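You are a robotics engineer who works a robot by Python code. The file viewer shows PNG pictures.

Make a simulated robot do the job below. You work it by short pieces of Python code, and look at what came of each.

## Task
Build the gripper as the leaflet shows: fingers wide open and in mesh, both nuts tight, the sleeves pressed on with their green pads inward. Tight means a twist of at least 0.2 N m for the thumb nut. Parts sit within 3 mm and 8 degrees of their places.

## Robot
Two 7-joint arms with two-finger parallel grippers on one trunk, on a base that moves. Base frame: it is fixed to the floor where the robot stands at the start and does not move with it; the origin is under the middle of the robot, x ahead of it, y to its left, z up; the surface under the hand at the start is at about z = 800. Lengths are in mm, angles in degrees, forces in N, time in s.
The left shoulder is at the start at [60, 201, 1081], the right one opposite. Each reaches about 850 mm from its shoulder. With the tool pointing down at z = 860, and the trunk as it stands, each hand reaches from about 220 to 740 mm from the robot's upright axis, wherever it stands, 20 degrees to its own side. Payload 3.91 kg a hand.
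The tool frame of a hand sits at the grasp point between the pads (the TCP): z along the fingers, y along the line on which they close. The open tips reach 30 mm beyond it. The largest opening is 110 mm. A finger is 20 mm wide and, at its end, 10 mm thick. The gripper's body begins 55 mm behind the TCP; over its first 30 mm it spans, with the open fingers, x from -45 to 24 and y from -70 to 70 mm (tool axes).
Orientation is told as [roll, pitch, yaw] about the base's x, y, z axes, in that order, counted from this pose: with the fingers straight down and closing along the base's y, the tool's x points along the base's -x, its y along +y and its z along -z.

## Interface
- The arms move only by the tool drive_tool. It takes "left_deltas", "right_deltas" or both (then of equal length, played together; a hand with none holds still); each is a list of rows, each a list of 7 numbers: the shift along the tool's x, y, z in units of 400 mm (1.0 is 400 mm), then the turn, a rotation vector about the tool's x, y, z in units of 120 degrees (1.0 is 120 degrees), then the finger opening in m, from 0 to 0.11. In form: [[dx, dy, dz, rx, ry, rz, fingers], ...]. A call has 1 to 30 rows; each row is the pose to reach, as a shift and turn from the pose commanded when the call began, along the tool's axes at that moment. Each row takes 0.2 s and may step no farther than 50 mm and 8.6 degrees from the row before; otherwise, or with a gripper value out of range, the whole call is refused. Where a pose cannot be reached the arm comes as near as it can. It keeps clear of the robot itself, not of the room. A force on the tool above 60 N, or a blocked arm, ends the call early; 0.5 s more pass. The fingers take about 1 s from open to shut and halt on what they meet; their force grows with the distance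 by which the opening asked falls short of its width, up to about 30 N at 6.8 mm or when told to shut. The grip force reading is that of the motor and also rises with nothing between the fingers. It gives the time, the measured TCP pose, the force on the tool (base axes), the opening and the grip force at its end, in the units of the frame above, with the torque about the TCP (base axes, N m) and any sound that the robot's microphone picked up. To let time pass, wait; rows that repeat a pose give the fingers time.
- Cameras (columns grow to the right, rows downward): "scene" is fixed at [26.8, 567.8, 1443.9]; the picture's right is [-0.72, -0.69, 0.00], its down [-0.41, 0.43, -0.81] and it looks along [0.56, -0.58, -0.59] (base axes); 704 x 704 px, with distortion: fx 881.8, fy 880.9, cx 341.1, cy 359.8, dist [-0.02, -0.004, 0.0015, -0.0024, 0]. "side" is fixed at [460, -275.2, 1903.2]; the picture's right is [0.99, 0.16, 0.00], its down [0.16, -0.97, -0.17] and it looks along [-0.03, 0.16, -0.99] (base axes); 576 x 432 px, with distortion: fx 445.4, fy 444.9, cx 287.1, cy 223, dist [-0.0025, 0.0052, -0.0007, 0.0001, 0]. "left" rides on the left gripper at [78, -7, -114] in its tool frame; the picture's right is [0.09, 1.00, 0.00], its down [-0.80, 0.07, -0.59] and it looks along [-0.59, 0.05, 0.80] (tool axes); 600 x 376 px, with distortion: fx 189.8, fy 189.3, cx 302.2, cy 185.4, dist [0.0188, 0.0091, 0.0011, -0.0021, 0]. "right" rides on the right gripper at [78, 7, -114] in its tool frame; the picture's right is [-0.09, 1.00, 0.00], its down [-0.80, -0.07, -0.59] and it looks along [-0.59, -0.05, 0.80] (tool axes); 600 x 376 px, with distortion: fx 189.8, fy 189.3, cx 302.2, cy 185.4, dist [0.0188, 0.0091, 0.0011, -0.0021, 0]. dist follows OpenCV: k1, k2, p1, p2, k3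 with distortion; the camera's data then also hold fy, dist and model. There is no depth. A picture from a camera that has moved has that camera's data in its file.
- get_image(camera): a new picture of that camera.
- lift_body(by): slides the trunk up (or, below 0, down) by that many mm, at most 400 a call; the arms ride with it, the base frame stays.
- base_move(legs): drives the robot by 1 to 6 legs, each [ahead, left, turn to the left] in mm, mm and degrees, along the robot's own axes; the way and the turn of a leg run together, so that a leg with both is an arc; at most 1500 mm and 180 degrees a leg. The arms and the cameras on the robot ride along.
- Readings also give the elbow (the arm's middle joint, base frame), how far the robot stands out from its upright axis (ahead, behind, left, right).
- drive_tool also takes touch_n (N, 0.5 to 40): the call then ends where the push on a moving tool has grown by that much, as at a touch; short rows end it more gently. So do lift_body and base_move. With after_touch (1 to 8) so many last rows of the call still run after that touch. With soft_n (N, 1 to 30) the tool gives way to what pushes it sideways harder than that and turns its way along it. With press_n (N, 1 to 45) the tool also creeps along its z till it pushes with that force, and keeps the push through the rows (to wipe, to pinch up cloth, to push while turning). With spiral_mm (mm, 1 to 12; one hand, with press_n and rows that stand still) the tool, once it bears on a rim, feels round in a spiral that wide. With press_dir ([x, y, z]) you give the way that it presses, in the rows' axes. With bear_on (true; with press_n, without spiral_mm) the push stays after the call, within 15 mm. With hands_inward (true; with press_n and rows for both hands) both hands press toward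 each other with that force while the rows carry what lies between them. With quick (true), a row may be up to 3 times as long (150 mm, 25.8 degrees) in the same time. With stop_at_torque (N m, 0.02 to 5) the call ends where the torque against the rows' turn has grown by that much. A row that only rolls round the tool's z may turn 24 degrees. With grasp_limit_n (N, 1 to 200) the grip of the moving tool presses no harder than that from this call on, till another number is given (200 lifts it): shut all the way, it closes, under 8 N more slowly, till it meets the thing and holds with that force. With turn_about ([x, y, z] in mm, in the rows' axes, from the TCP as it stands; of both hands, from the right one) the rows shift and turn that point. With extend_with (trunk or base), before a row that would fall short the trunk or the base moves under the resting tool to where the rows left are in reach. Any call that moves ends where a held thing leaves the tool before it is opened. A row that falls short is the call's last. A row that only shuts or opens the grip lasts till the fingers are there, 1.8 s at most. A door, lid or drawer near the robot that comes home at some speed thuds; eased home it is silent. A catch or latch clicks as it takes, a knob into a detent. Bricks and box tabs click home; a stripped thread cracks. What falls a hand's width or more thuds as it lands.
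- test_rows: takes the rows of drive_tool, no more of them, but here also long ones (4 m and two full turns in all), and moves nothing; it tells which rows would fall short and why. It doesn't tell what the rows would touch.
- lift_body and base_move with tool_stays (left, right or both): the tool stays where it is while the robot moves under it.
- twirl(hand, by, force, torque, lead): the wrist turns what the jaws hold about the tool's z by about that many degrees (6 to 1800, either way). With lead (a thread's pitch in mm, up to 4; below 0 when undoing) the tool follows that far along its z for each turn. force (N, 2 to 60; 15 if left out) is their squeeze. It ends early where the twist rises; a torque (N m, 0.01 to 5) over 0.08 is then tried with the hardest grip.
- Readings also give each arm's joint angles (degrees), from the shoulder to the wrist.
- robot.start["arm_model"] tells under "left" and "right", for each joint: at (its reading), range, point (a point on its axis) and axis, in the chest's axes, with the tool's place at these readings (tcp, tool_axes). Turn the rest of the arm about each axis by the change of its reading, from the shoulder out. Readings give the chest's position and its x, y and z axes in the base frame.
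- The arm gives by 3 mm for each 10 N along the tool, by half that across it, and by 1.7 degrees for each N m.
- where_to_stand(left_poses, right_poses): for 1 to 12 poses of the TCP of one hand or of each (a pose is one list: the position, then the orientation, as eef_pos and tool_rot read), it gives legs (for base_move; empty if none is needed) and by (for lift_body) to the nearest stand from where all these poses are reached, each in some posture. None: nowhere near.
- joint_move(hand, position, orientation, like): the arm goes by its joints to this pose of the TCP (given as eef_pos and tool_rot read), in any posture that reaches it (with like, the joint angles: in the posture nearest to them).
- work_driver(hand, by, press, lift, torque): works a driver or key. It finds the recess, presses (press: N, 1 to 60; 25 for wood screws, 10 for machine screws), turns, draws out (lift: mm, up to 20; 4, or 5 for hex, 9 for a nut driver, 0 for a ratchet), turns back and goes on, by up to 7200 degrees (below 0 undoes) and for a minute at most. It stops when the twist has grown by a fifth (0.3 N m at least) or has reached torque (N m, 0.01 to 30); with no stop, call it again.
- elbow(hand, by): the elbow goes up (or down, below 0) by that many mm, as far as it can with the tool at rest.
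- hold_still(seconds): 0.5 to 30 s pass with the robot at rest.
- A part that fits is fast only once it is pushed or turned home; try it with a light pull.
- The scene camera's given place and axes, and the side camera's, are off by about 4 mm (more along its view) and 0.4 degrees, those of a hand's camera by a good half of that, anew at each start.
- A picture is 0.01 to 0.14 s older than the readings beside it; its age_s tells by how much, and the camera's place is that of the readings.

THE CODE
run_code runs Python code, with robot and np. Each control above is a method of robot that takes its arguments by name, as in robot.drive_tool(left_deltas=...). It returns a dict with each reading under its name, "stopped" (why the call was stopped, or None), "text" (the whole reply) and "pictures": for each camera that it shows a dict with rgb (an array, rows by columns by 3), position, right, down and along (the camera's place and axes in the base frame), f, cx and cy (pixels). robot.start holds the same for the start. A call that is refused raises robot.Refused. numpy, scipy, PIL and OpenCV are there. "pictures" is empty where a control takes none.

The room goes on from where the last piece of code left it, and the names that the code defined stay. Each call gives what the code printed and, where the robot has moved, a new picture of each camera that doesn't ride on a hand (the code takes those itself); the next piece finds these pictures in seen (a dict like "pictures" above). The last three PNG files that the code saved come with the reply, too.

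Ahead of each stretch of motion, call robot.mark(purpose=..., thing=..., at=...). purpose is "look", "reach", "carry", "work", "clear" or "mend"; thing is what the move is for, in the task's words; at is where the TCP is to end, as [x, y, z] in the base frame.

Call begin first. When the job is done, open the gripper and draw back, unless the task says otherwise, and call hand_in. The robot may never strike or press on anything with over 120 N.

Request:
begin()

```text
The code runs in /workdir/runs/start0.
t: 0.0
left_eef_pos: [372.0, 61.9, 1172.4]
left_tool_rot: [0.1, 0.1, 0.0]
left_wrist_force: [0.4, -0.8, 0.4]
left_torque: [0.0, -0.01, 0.04]
left_gripper_width: 110.0
left_finger_force: 0.0
left_joint angles: [-36.2, 15.5, 0.7, 92.1, -16.2, 84.9, 40.1]
left_elbow: [135.2, 262.5, 1403.4]
right_eef_pos: [398.1, -309.5, 1101.8]
right_tool_rot: [0.0, 0.1, -0.1]
right_wrist_force: [0.7, -0.3, 0.7]
right_torque: [-0.02, 0.0, 0.0]
right_gripper_width: 110.0
right_finger_force: 0.1
right_joint angles: [-10.6, 6.6, -16.0, 99.6, -19.0, 73.0, 0.2]
right_elbow: [97.5, -308.0, 1400.3]
trunk travel left (down, up): [-525.0, 65.0]
robot x, y, heading: [-0.1, 0.1, 0.2]
stands out: [443.0, 287.0, 335.0, 380.0]
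chest position: [2.1, 0.2, 1081.3]
chest axes: [[1.0, 0.0, -0.0013], [0.0, 1.0, 0.0005], [0.0013, -0.0005, 1.0]]
at 0 s; pictures: scene, side
```

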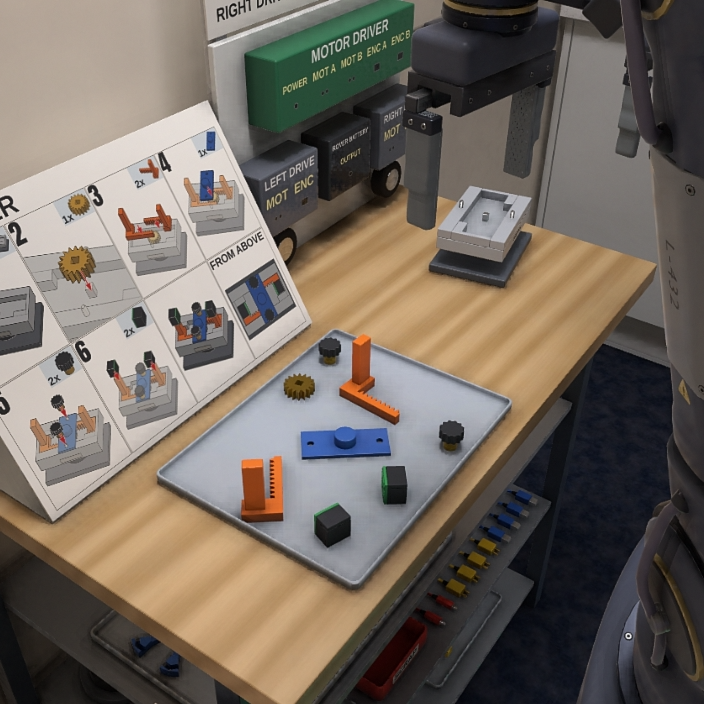

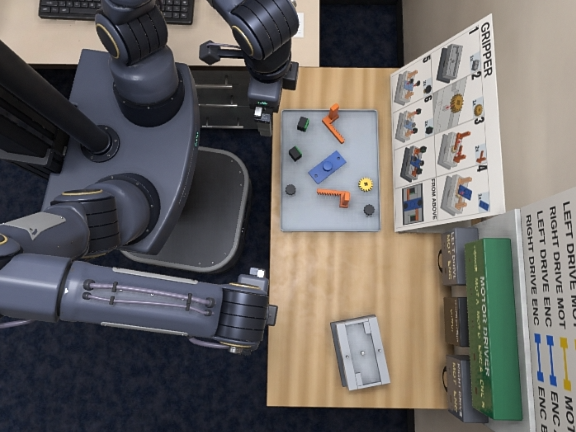

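```python
from PIL import Image
import cv2
print(robot.start.keys())
print(robot.start['arm_model'])
P={}
for c in ['scene','side','left','right']:
    r=robot.get_image(camera=c)
    p=r['pictures'][c]; P[c]=p
    print(c,{k:v for k,v in p.items() if k!='rgb'})
Image.fromarray(P['left']['rgb']).resize((1200,752),Image.LANCZOS).save('left.png')
Image.fromarray(P['right']['rgb']).resize((1200,752),Image.LANCZOS).save('right.png')
Image.fromarray(P['scene']['rgb']).crop((0,90,330,530)).resize((1320,1760),Image.LANCZOS).save('leaf.png')
```

```text
dict_keys(['stopped', 'text', 't', 'left_eef_pos', 'left_tool_rot', 'left_wrist_force', 'left_torque', 'left_gripper_width', 'left_finger_force', 'left_joint angles', 'left_elbow', 'right_eef_pos', 'right_tool_rot', 'right_wrist_force', 'right_torque', 'right_gripper_width', 'right_finger_force', 'right_joint angles', 'right_elbow', 'trunk travel left (down, up)', 'robot x, y, heading', 'stands out', 'chest position', 'chest axes', 'pictures', 'arm_model'])
{'left': {'at': [-36.22, 15.48, 0.7, 92.13, -16.18, 84.95, 40.13], 'range': [[-129.0, 129.0], [-84.0, 118.0], [-147.0, 147.0], [2.0, 152.0], [-164.0, 164.0], [-115.0, 115.0], [-172.0, 172.0]], 'point': [[58.8, 146.7, -151.0], [58.5, 201.9, 0.2], [80.2, 220.5, 97.5], [130.9, 263.7, 324.5], [206.9, 199.6, 315.9], [368.6, 63.5, 297.6], [368.7, 63.4, 227.6]], 'axis': [[-0.0013, 0.3434, 0.9392], [0.5912, 0.7577, -0.2762], [-0.214, -0.1828, -0.9596], [0.6006, 0.7501, -0.2769], [-0.7619, 0.6419, 0.0863], [0.6444, 0.7647, 0.0008], [-0.0019, 0.0006, 1.0]], 'slides': [False, False, False, False, False, False, False], 'tcp': [369.0, 63.3, 92.6], 'tool_axes': [[-1.0, -0.0001, -0.0019], [-0.0001, 1.0, -0.0006], [0.0019, -0.0006, -1.0]]}, 'right': {'at': [-10.55, 6.64, -15.97, 99.63, -18.99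, 72.97, 0.18], 'range': [[-129.0, 129.0], [-84.0, 118.0], [-147.0, 147.0], [2.0, 152.0], [-164.0, 164.0], [-115.0, 115.0], [-172.0, 172.0]], 'point': [[58.8, -145.8, -150.8], [58.5, -200.9, 0.4], [70.0, -233.4, 95.8], [96.6, -309.1, 318.3], [192.1, -308.9, 289.3], [395.0, -308.3, 227.5], [395.2, -308.4, 157.5]], 'axis': [[0.0013, 0.3424, -0.9396], [-0.1836, 0.9237, 0.3364], [0.1125, -0.3202, 0.9406], [0.0922, 0.9459, 0.311], [0.9566, 0.0025, -0.2913], [-0.0027, 1.0, -0.0003], [0.0017, -0.0003, -1.0]], 'slides': [False, False, False, False, False, False, False], 'tcp': [395.4, -308.4, 22.5], 'tool_axes': [[-1.0, 0.0003, -0.0017], [0.0003, 1.0, -0.0003], [0.0017, -0.0003, -1.0]]}}
scene {'position': array([  26.8,  567.8, 1443.9]), 'right': array([-0.7238, -0.69  ,  0.    ]), 'down': array([-0.408 ,  0.428 , -0.8064]), 'along': array([ 0.5564, -0.5837, -0.5913]), 'f': 881.8, 'cx': 341.1, 'cy': 359.8, 'fy': 880.9, 'dist': array([-0.02  , -0.004 ,  0.0015, -0.0024,  0.    ]), 'model': 'radial', 'age_s': 0.102}
side {'position': array([ 460. , -275.2, 1903.2]), 'right': array([0.9874, 0.158 , 0.    ]), 'down': array([ 0.1558, -0.9739, -0.1652]), 'along': array([-0.0261,  0.1631, -0.9863]), 'f': 445.4, 'cx': 287.1, 'cy': 223.0, 'fy': 444.9, 'dist': array([-0.0025,  0.0052, -0.0007,  0.0001,  0.    ]), 'model': 'radial', 'age_s': 0.124}
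left {'position': array([ 295.9,   54.8, 1287. ]), 'right': array([-0.0882,  0.9961,  0.0011]), 'down': array([0.8019, 0.0703, 0.5934]), 'along': array([ 0.591 ,  0.0532, -0.805 ]), 'f': 189.8, 'cx': 302.2, 'cy': 185.4, 'fy': 189.3, 'dist': array([ 0.0188,  0.0091,  0.0011, -0.0021,  0.    ]), 'model': 'radial', 'age_s': 0.126}
right {'position': array([ 321.3, -303.2, 1216. ]), 'right': array([ 8.850e-02,  9.961e-01, -5.000e-04]), 'down': array([ 0.8019, -0.071 ,  0.5932]), 'along': array([ 0.5909, -0.0529, -0.805 ]), 'f': 189.8, 'cx': 302.2, 'cy': 185.4, 'fy': 189.3, 'dist': array([ 0.0188,  0.0091,  0.0011, -0.0021,  0.    ]), 'model': 'radial', 'age_s': 0.108}
at 0 s; pictures: left.png, right.png, leaf.png
```

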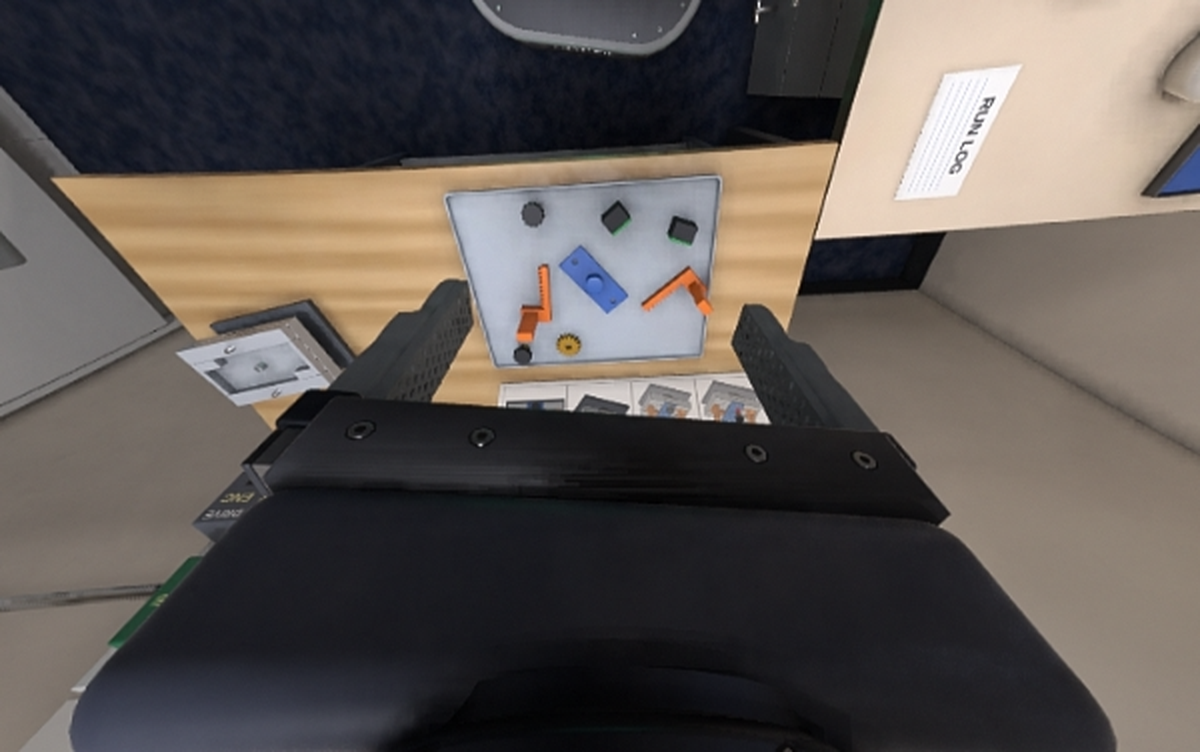

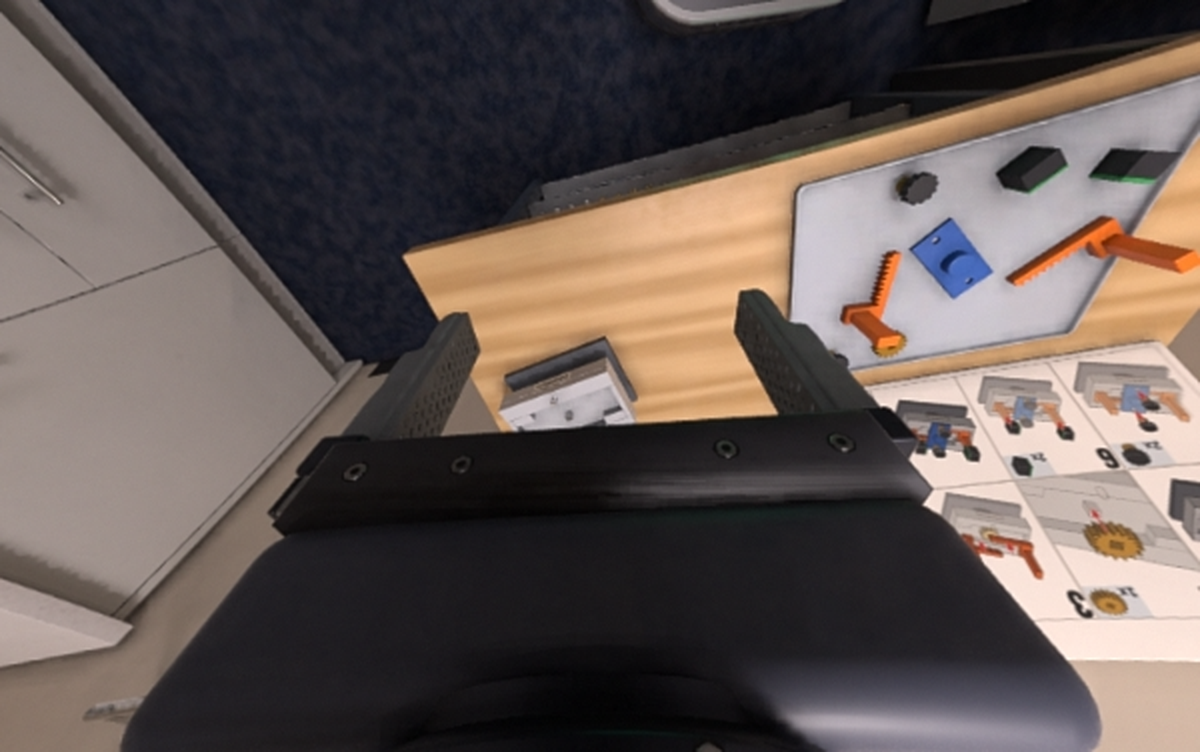

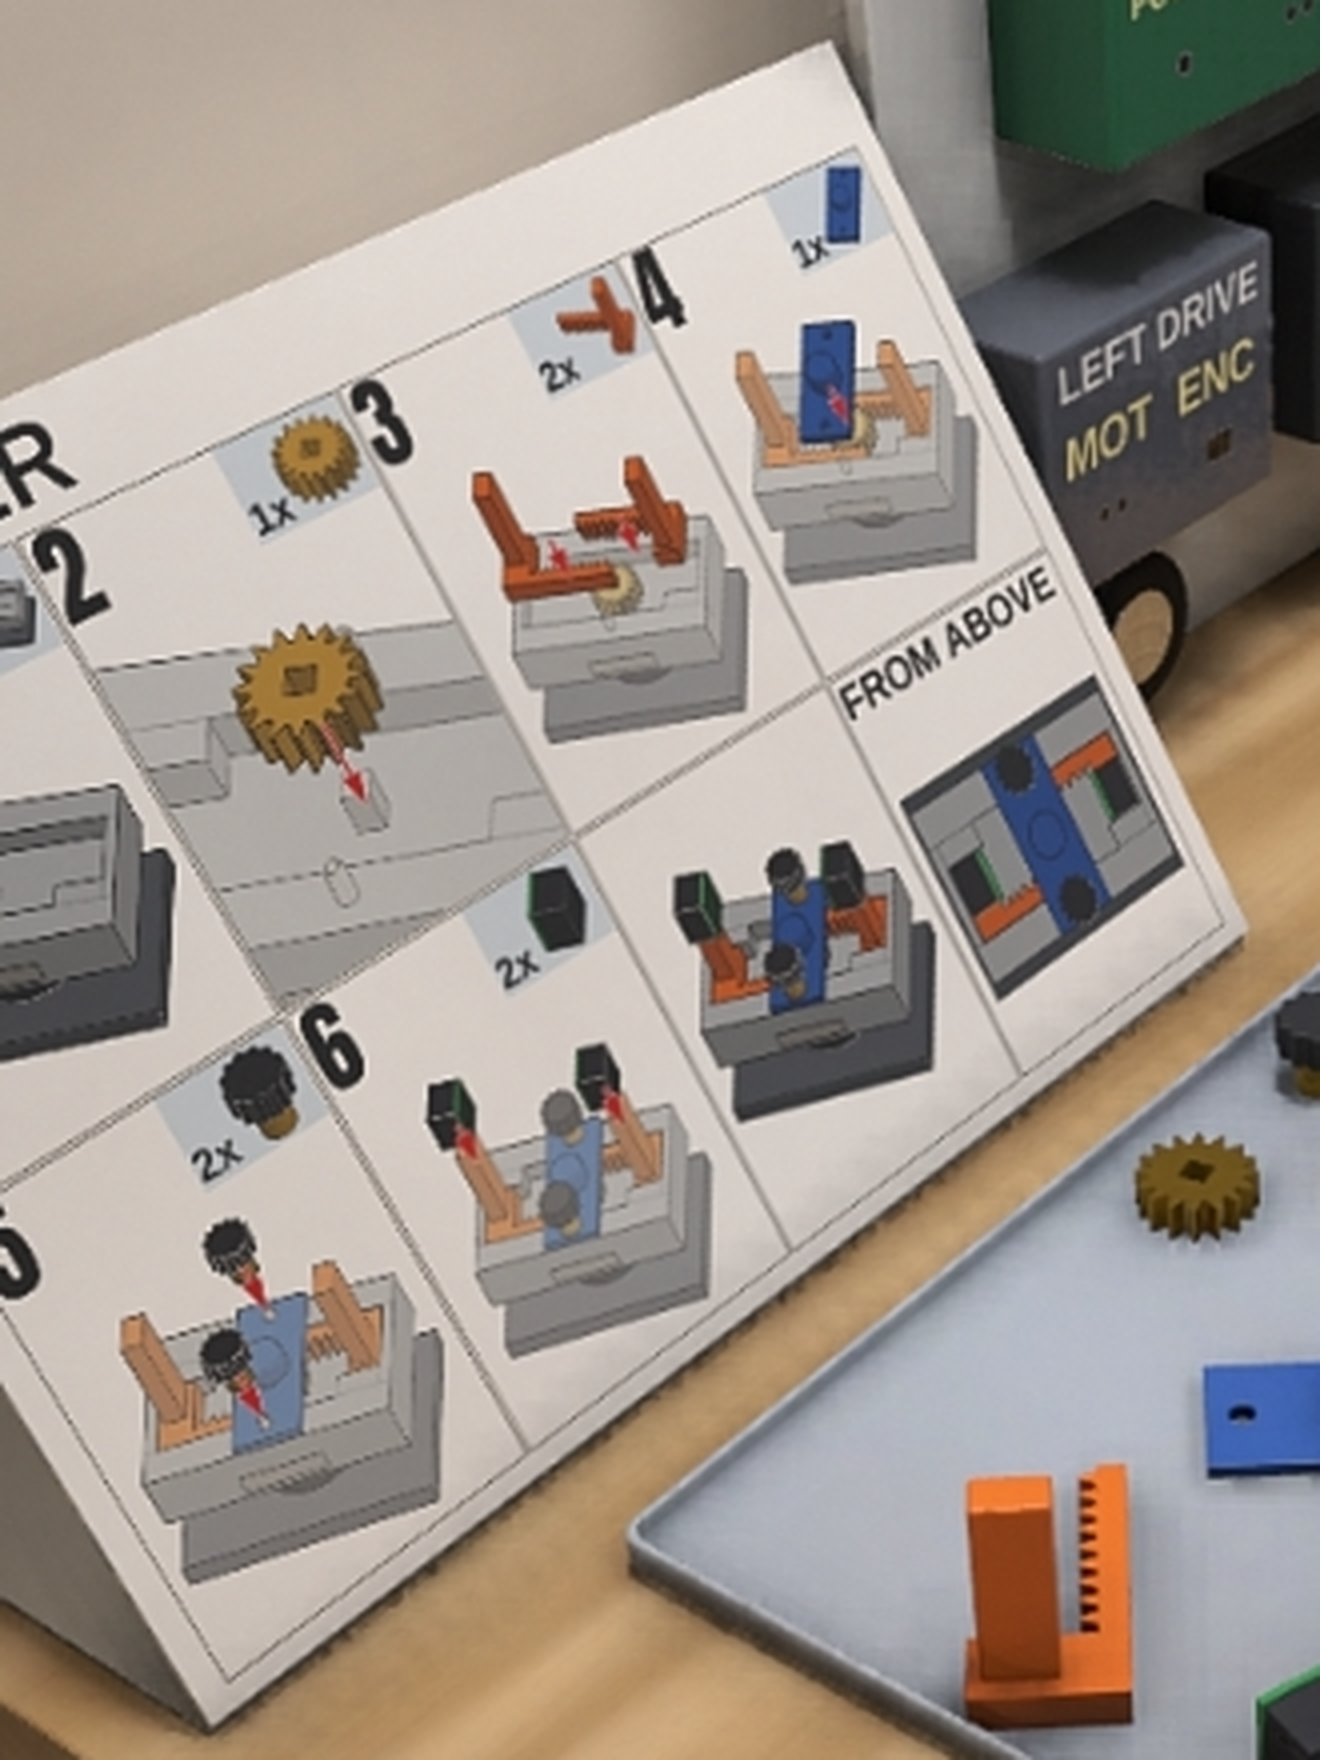

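```python
def grab(c,n=1):
    ims=[];
    for i in range(n):
        r=robot.get_image(camera=c); p=r['pictures'][c]; ims.append(p['rgb'].astype(np.float32))
    p=dict(p); p['rgb']=np.clip(np.mean(ims,0)+0.5,0,255).astype(np.uint8); p['std']=np.std(ims,0).mean(); p['fl']=np.mean(ims,0)
    return p
for c in ['scene','side','left','right']:
    P[c]=grab(c,8); print(c,P[c]['std'])
P0=dict(P)
def zoom(p,box,s,name,grid=0,gamma=1.0,pts=None):
    x0,y0,x1,y1=box
    im=p['rgb']
    M=np.array([[s,0,(0.5-x0)*s-0.5],[0,s,(0.5-y0)*s-0.5]],float)
    o=cv2.warpAffine(im,M,((x1-x0)*s,(y1-y0)*s),flags=cv2.INTER_CUBIC)
    if gamma!=1: o=(255*(o/255.)**gamma).astype(np.uint8)
    o=np.ascontiguousarray(o)
    if grid:
        for x in range((x0//grid+1)*grid,x1,grid):
            X=int(round((x-x0+0.5)*s-0.5)); cv2.line(o,(X,0),(X,8),(255,255,0),1); cv2.putText(o,str(x),(X-12,22),0,0.4,(255,255,0),1)
        for y in range((y0//grid+1)*grid,y1,grid):
            Y=int(round((y-y0+0.5)*s-0.5)); cv2.line(o,(0,Y),(8,Y),(255,255,0),1); cv2.putText(o,str(y),(10,Y+4),0,0.4,(255,255,0),1)
    if name: Image.fromarray(o).save(name)
    return o
zoom(P['scene'],(415,170,545,300),9,'a.png',10)
zoom(P['side'],(315,305,405,400),12,'b.png',10)
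zoom(P['scene'],(220,320,480,560),5,'c.png',20)
```

```text
scene 0.69728726
side 0.71300334
left 3.753668
right 3.783461
at 0 s; pictures: a.png, b.png, c.png
```

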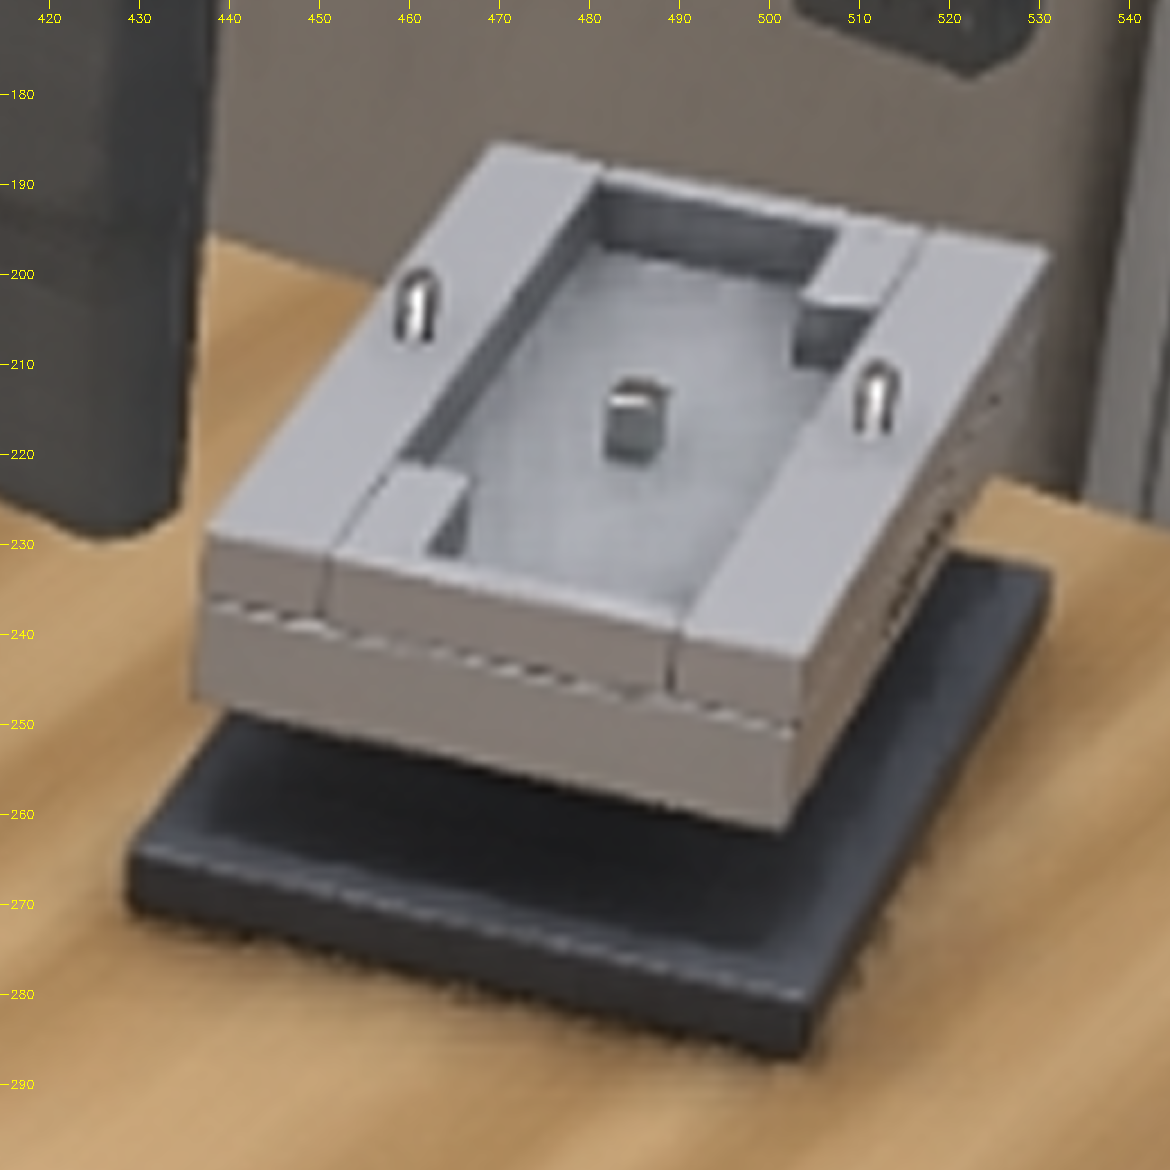

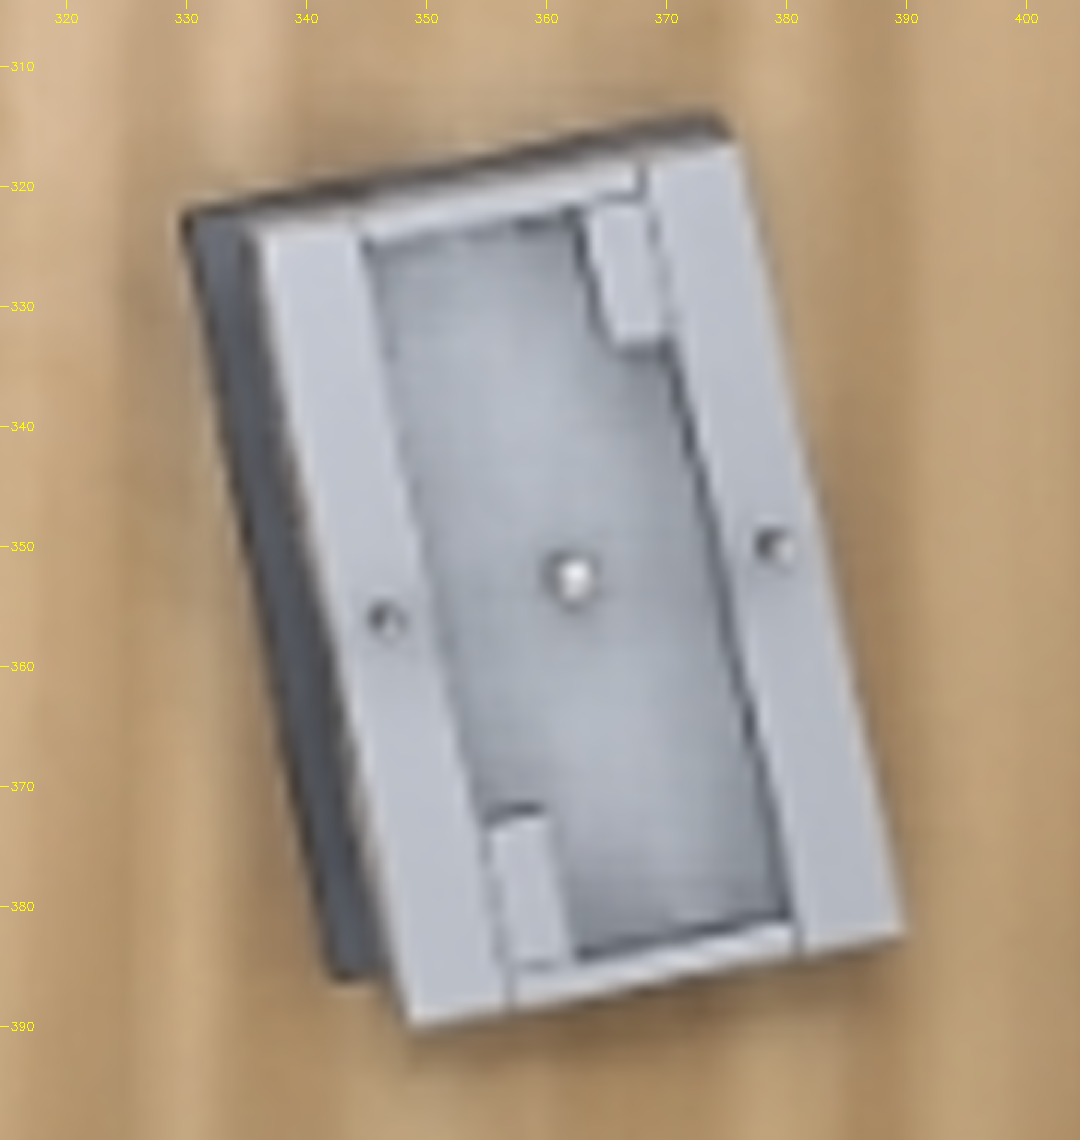

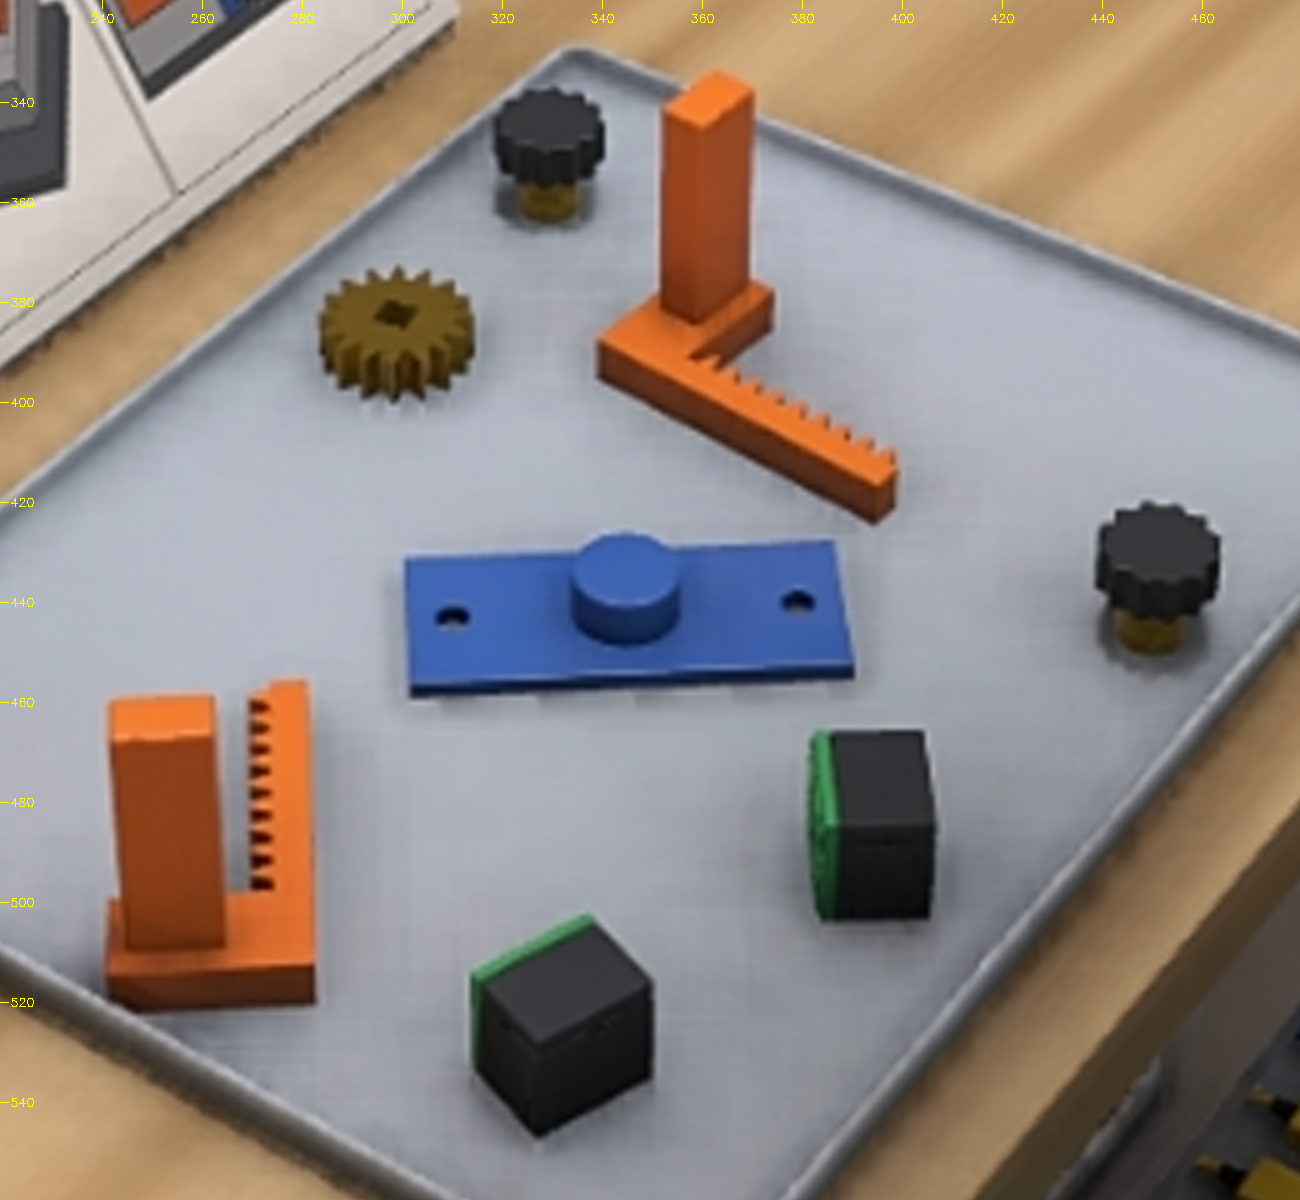

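```python
# rectify leaflet from scene
src=np.float32([[56.2,510.0],[306.5,321.2],[213.5,126.8],[4.5,225.0]])
# panel grid: 4 cols x 2 rows; (4.5,225) is top of line between panel 1 and 2
dst=np.float32([[0,1000],[1800,1000],[1800,0],[450,0]])+np.float32([20,60])
H=cv2.getPerspectiveTransform(src,dst)
o=cv2.warpPerspective(P['scene']['rgb'],H,(1860,1100),flags=cv2.INTER_CUBIC)
Image.fromarray(o).save('a.png')
zoom(P['side'],(275,95,390,240),9,'b.png',10)
o=zoom(P['side'],(385,10,505,240),7,None)
Image.fromarray(o).rotate(90,expand=True).save('c.png')
```

```text
at 0 s; pictures: a.png, b.png, c.png
```

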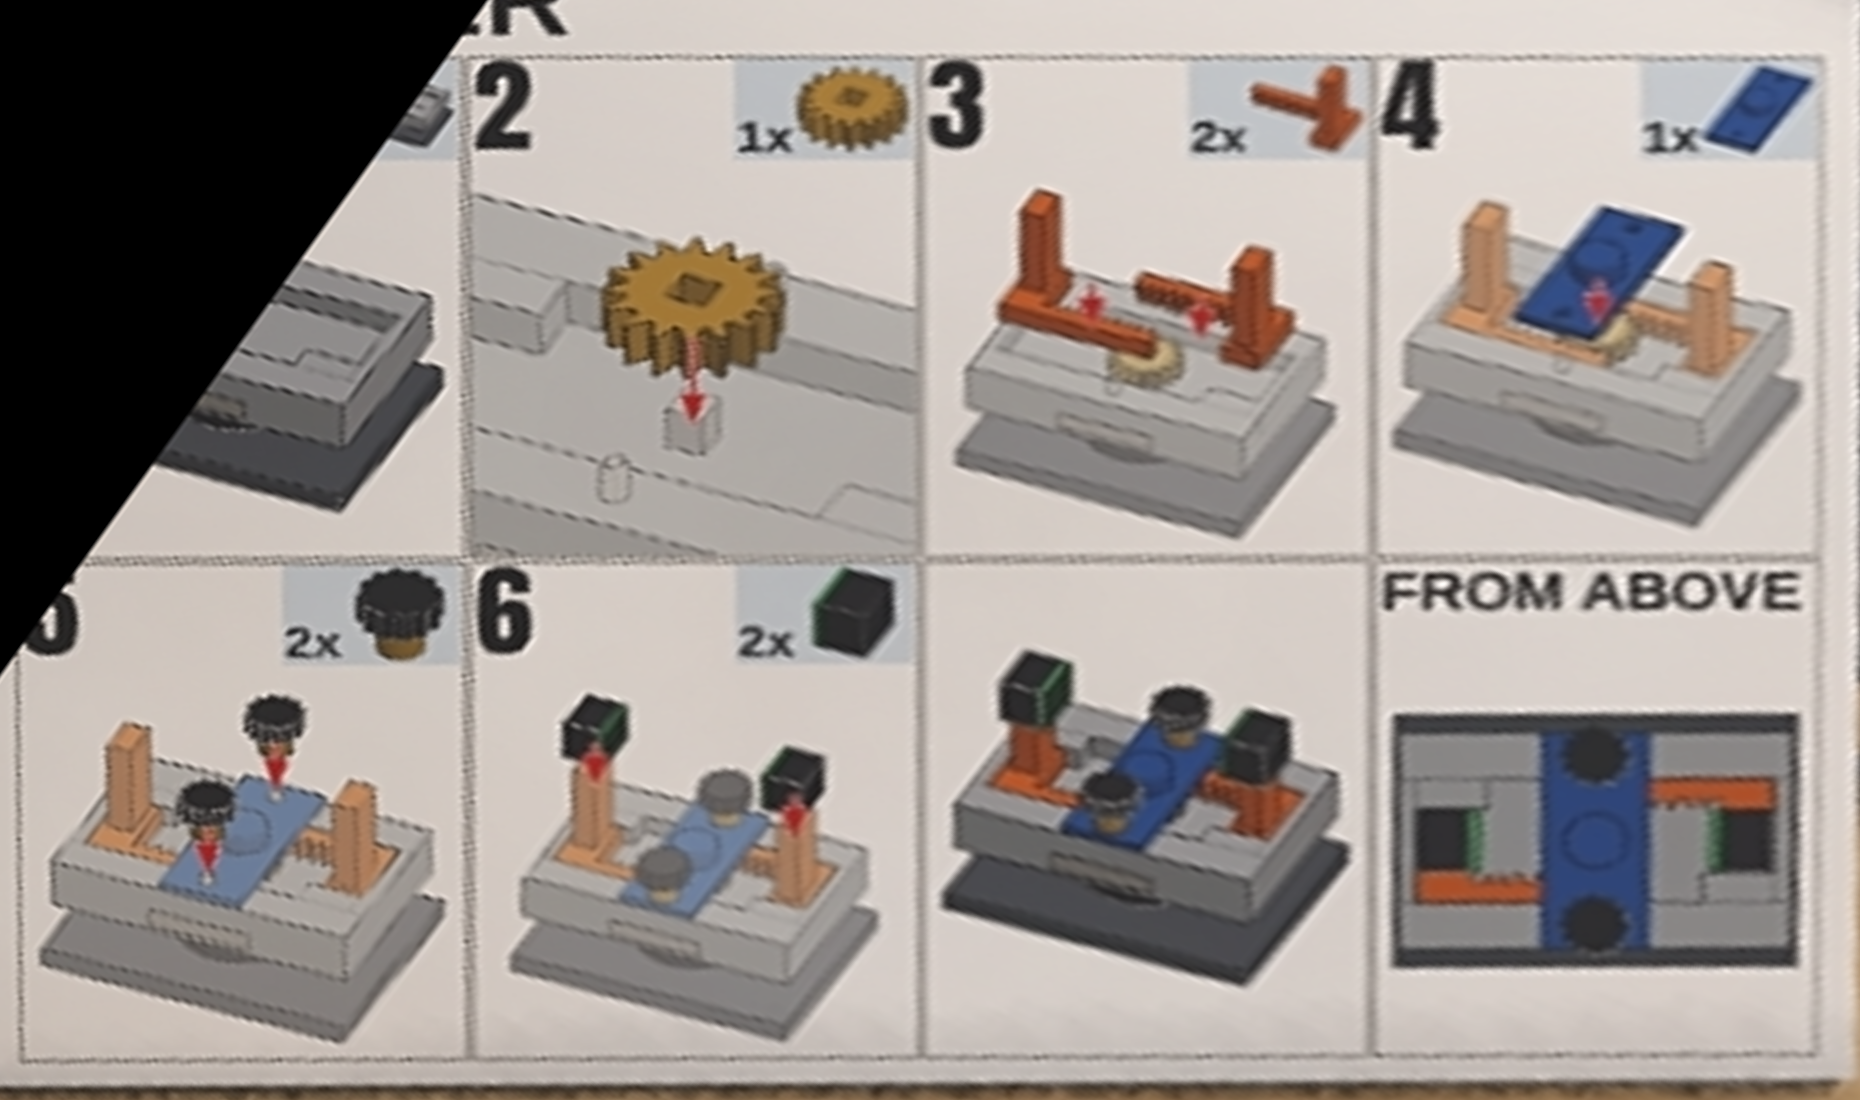

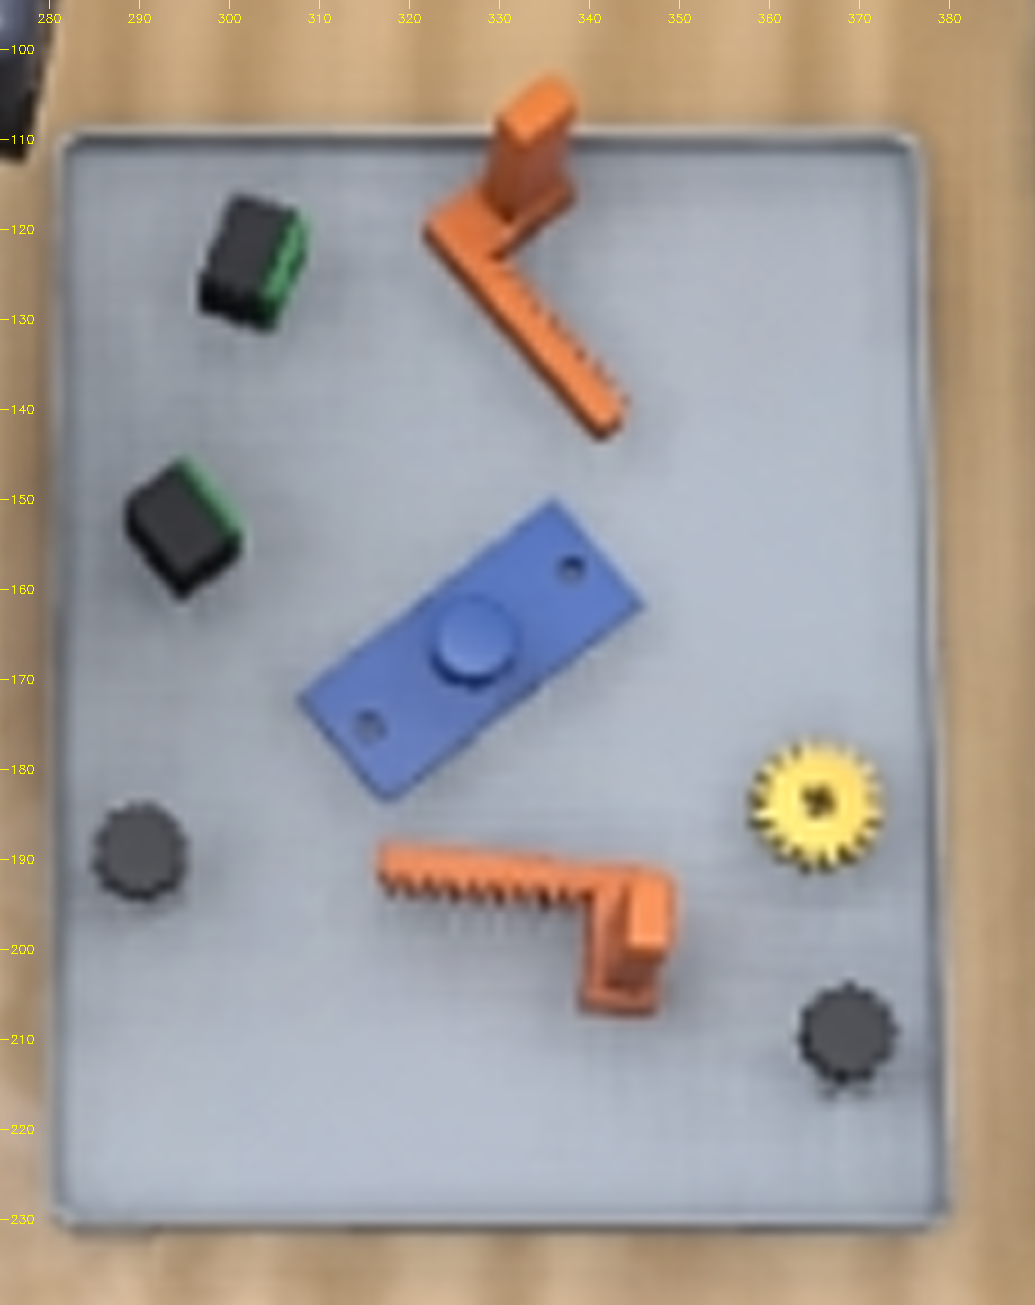

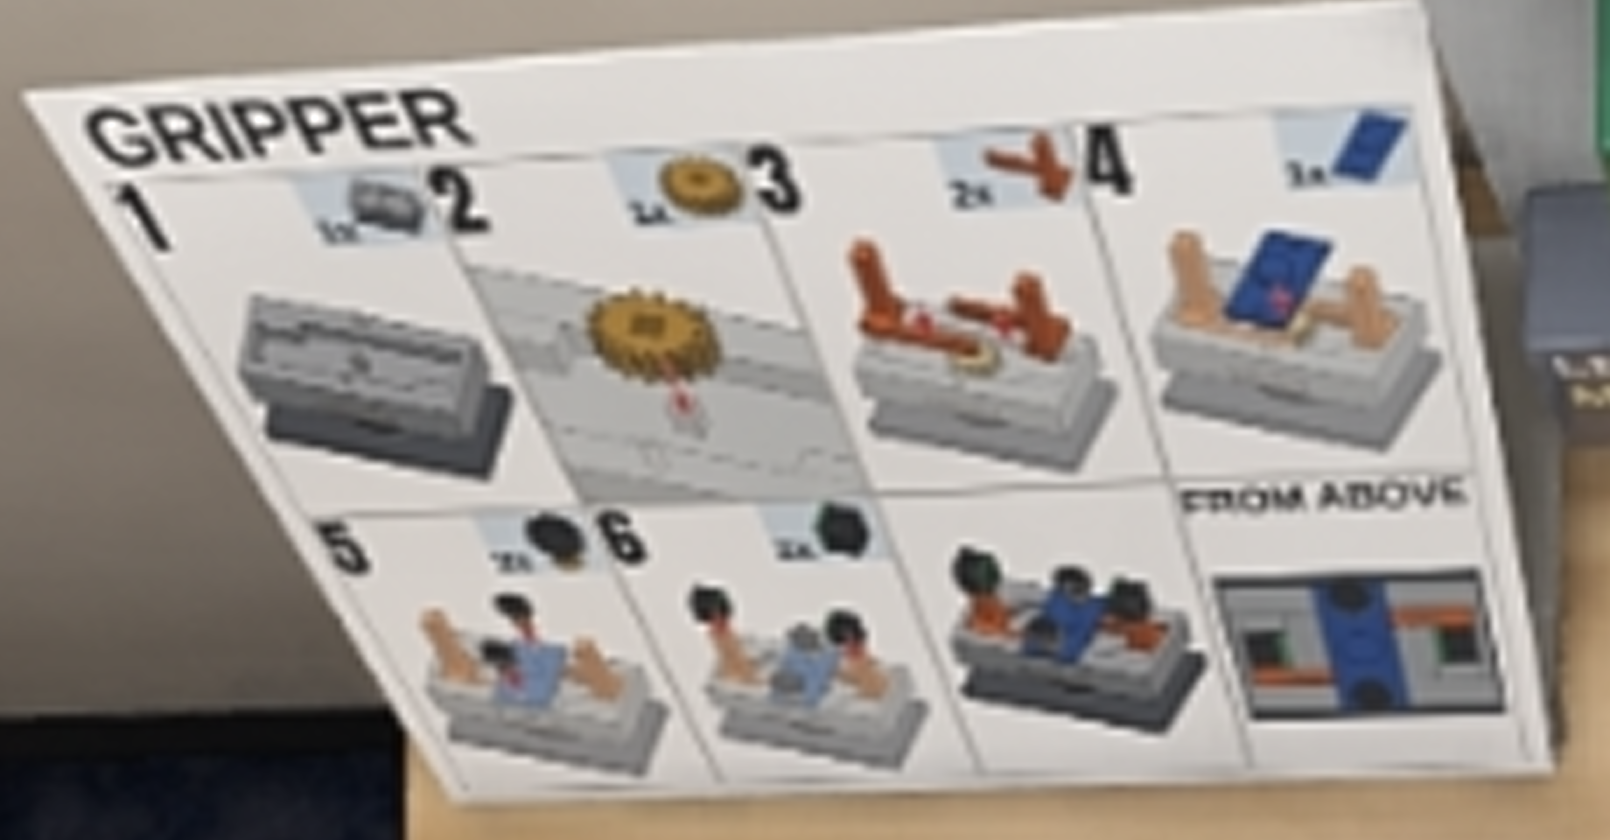

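```python
zoom(P['left'],(215,80,370,190),9,'a.png',10)
zoom(P['left'],(80,140,190,210),12,'b.png',10)
zoom(P['right'],(390,55,600,190),7,'c.png',10)
```

```text
at 0 s; pictures: a.png, b.png, c.png
```

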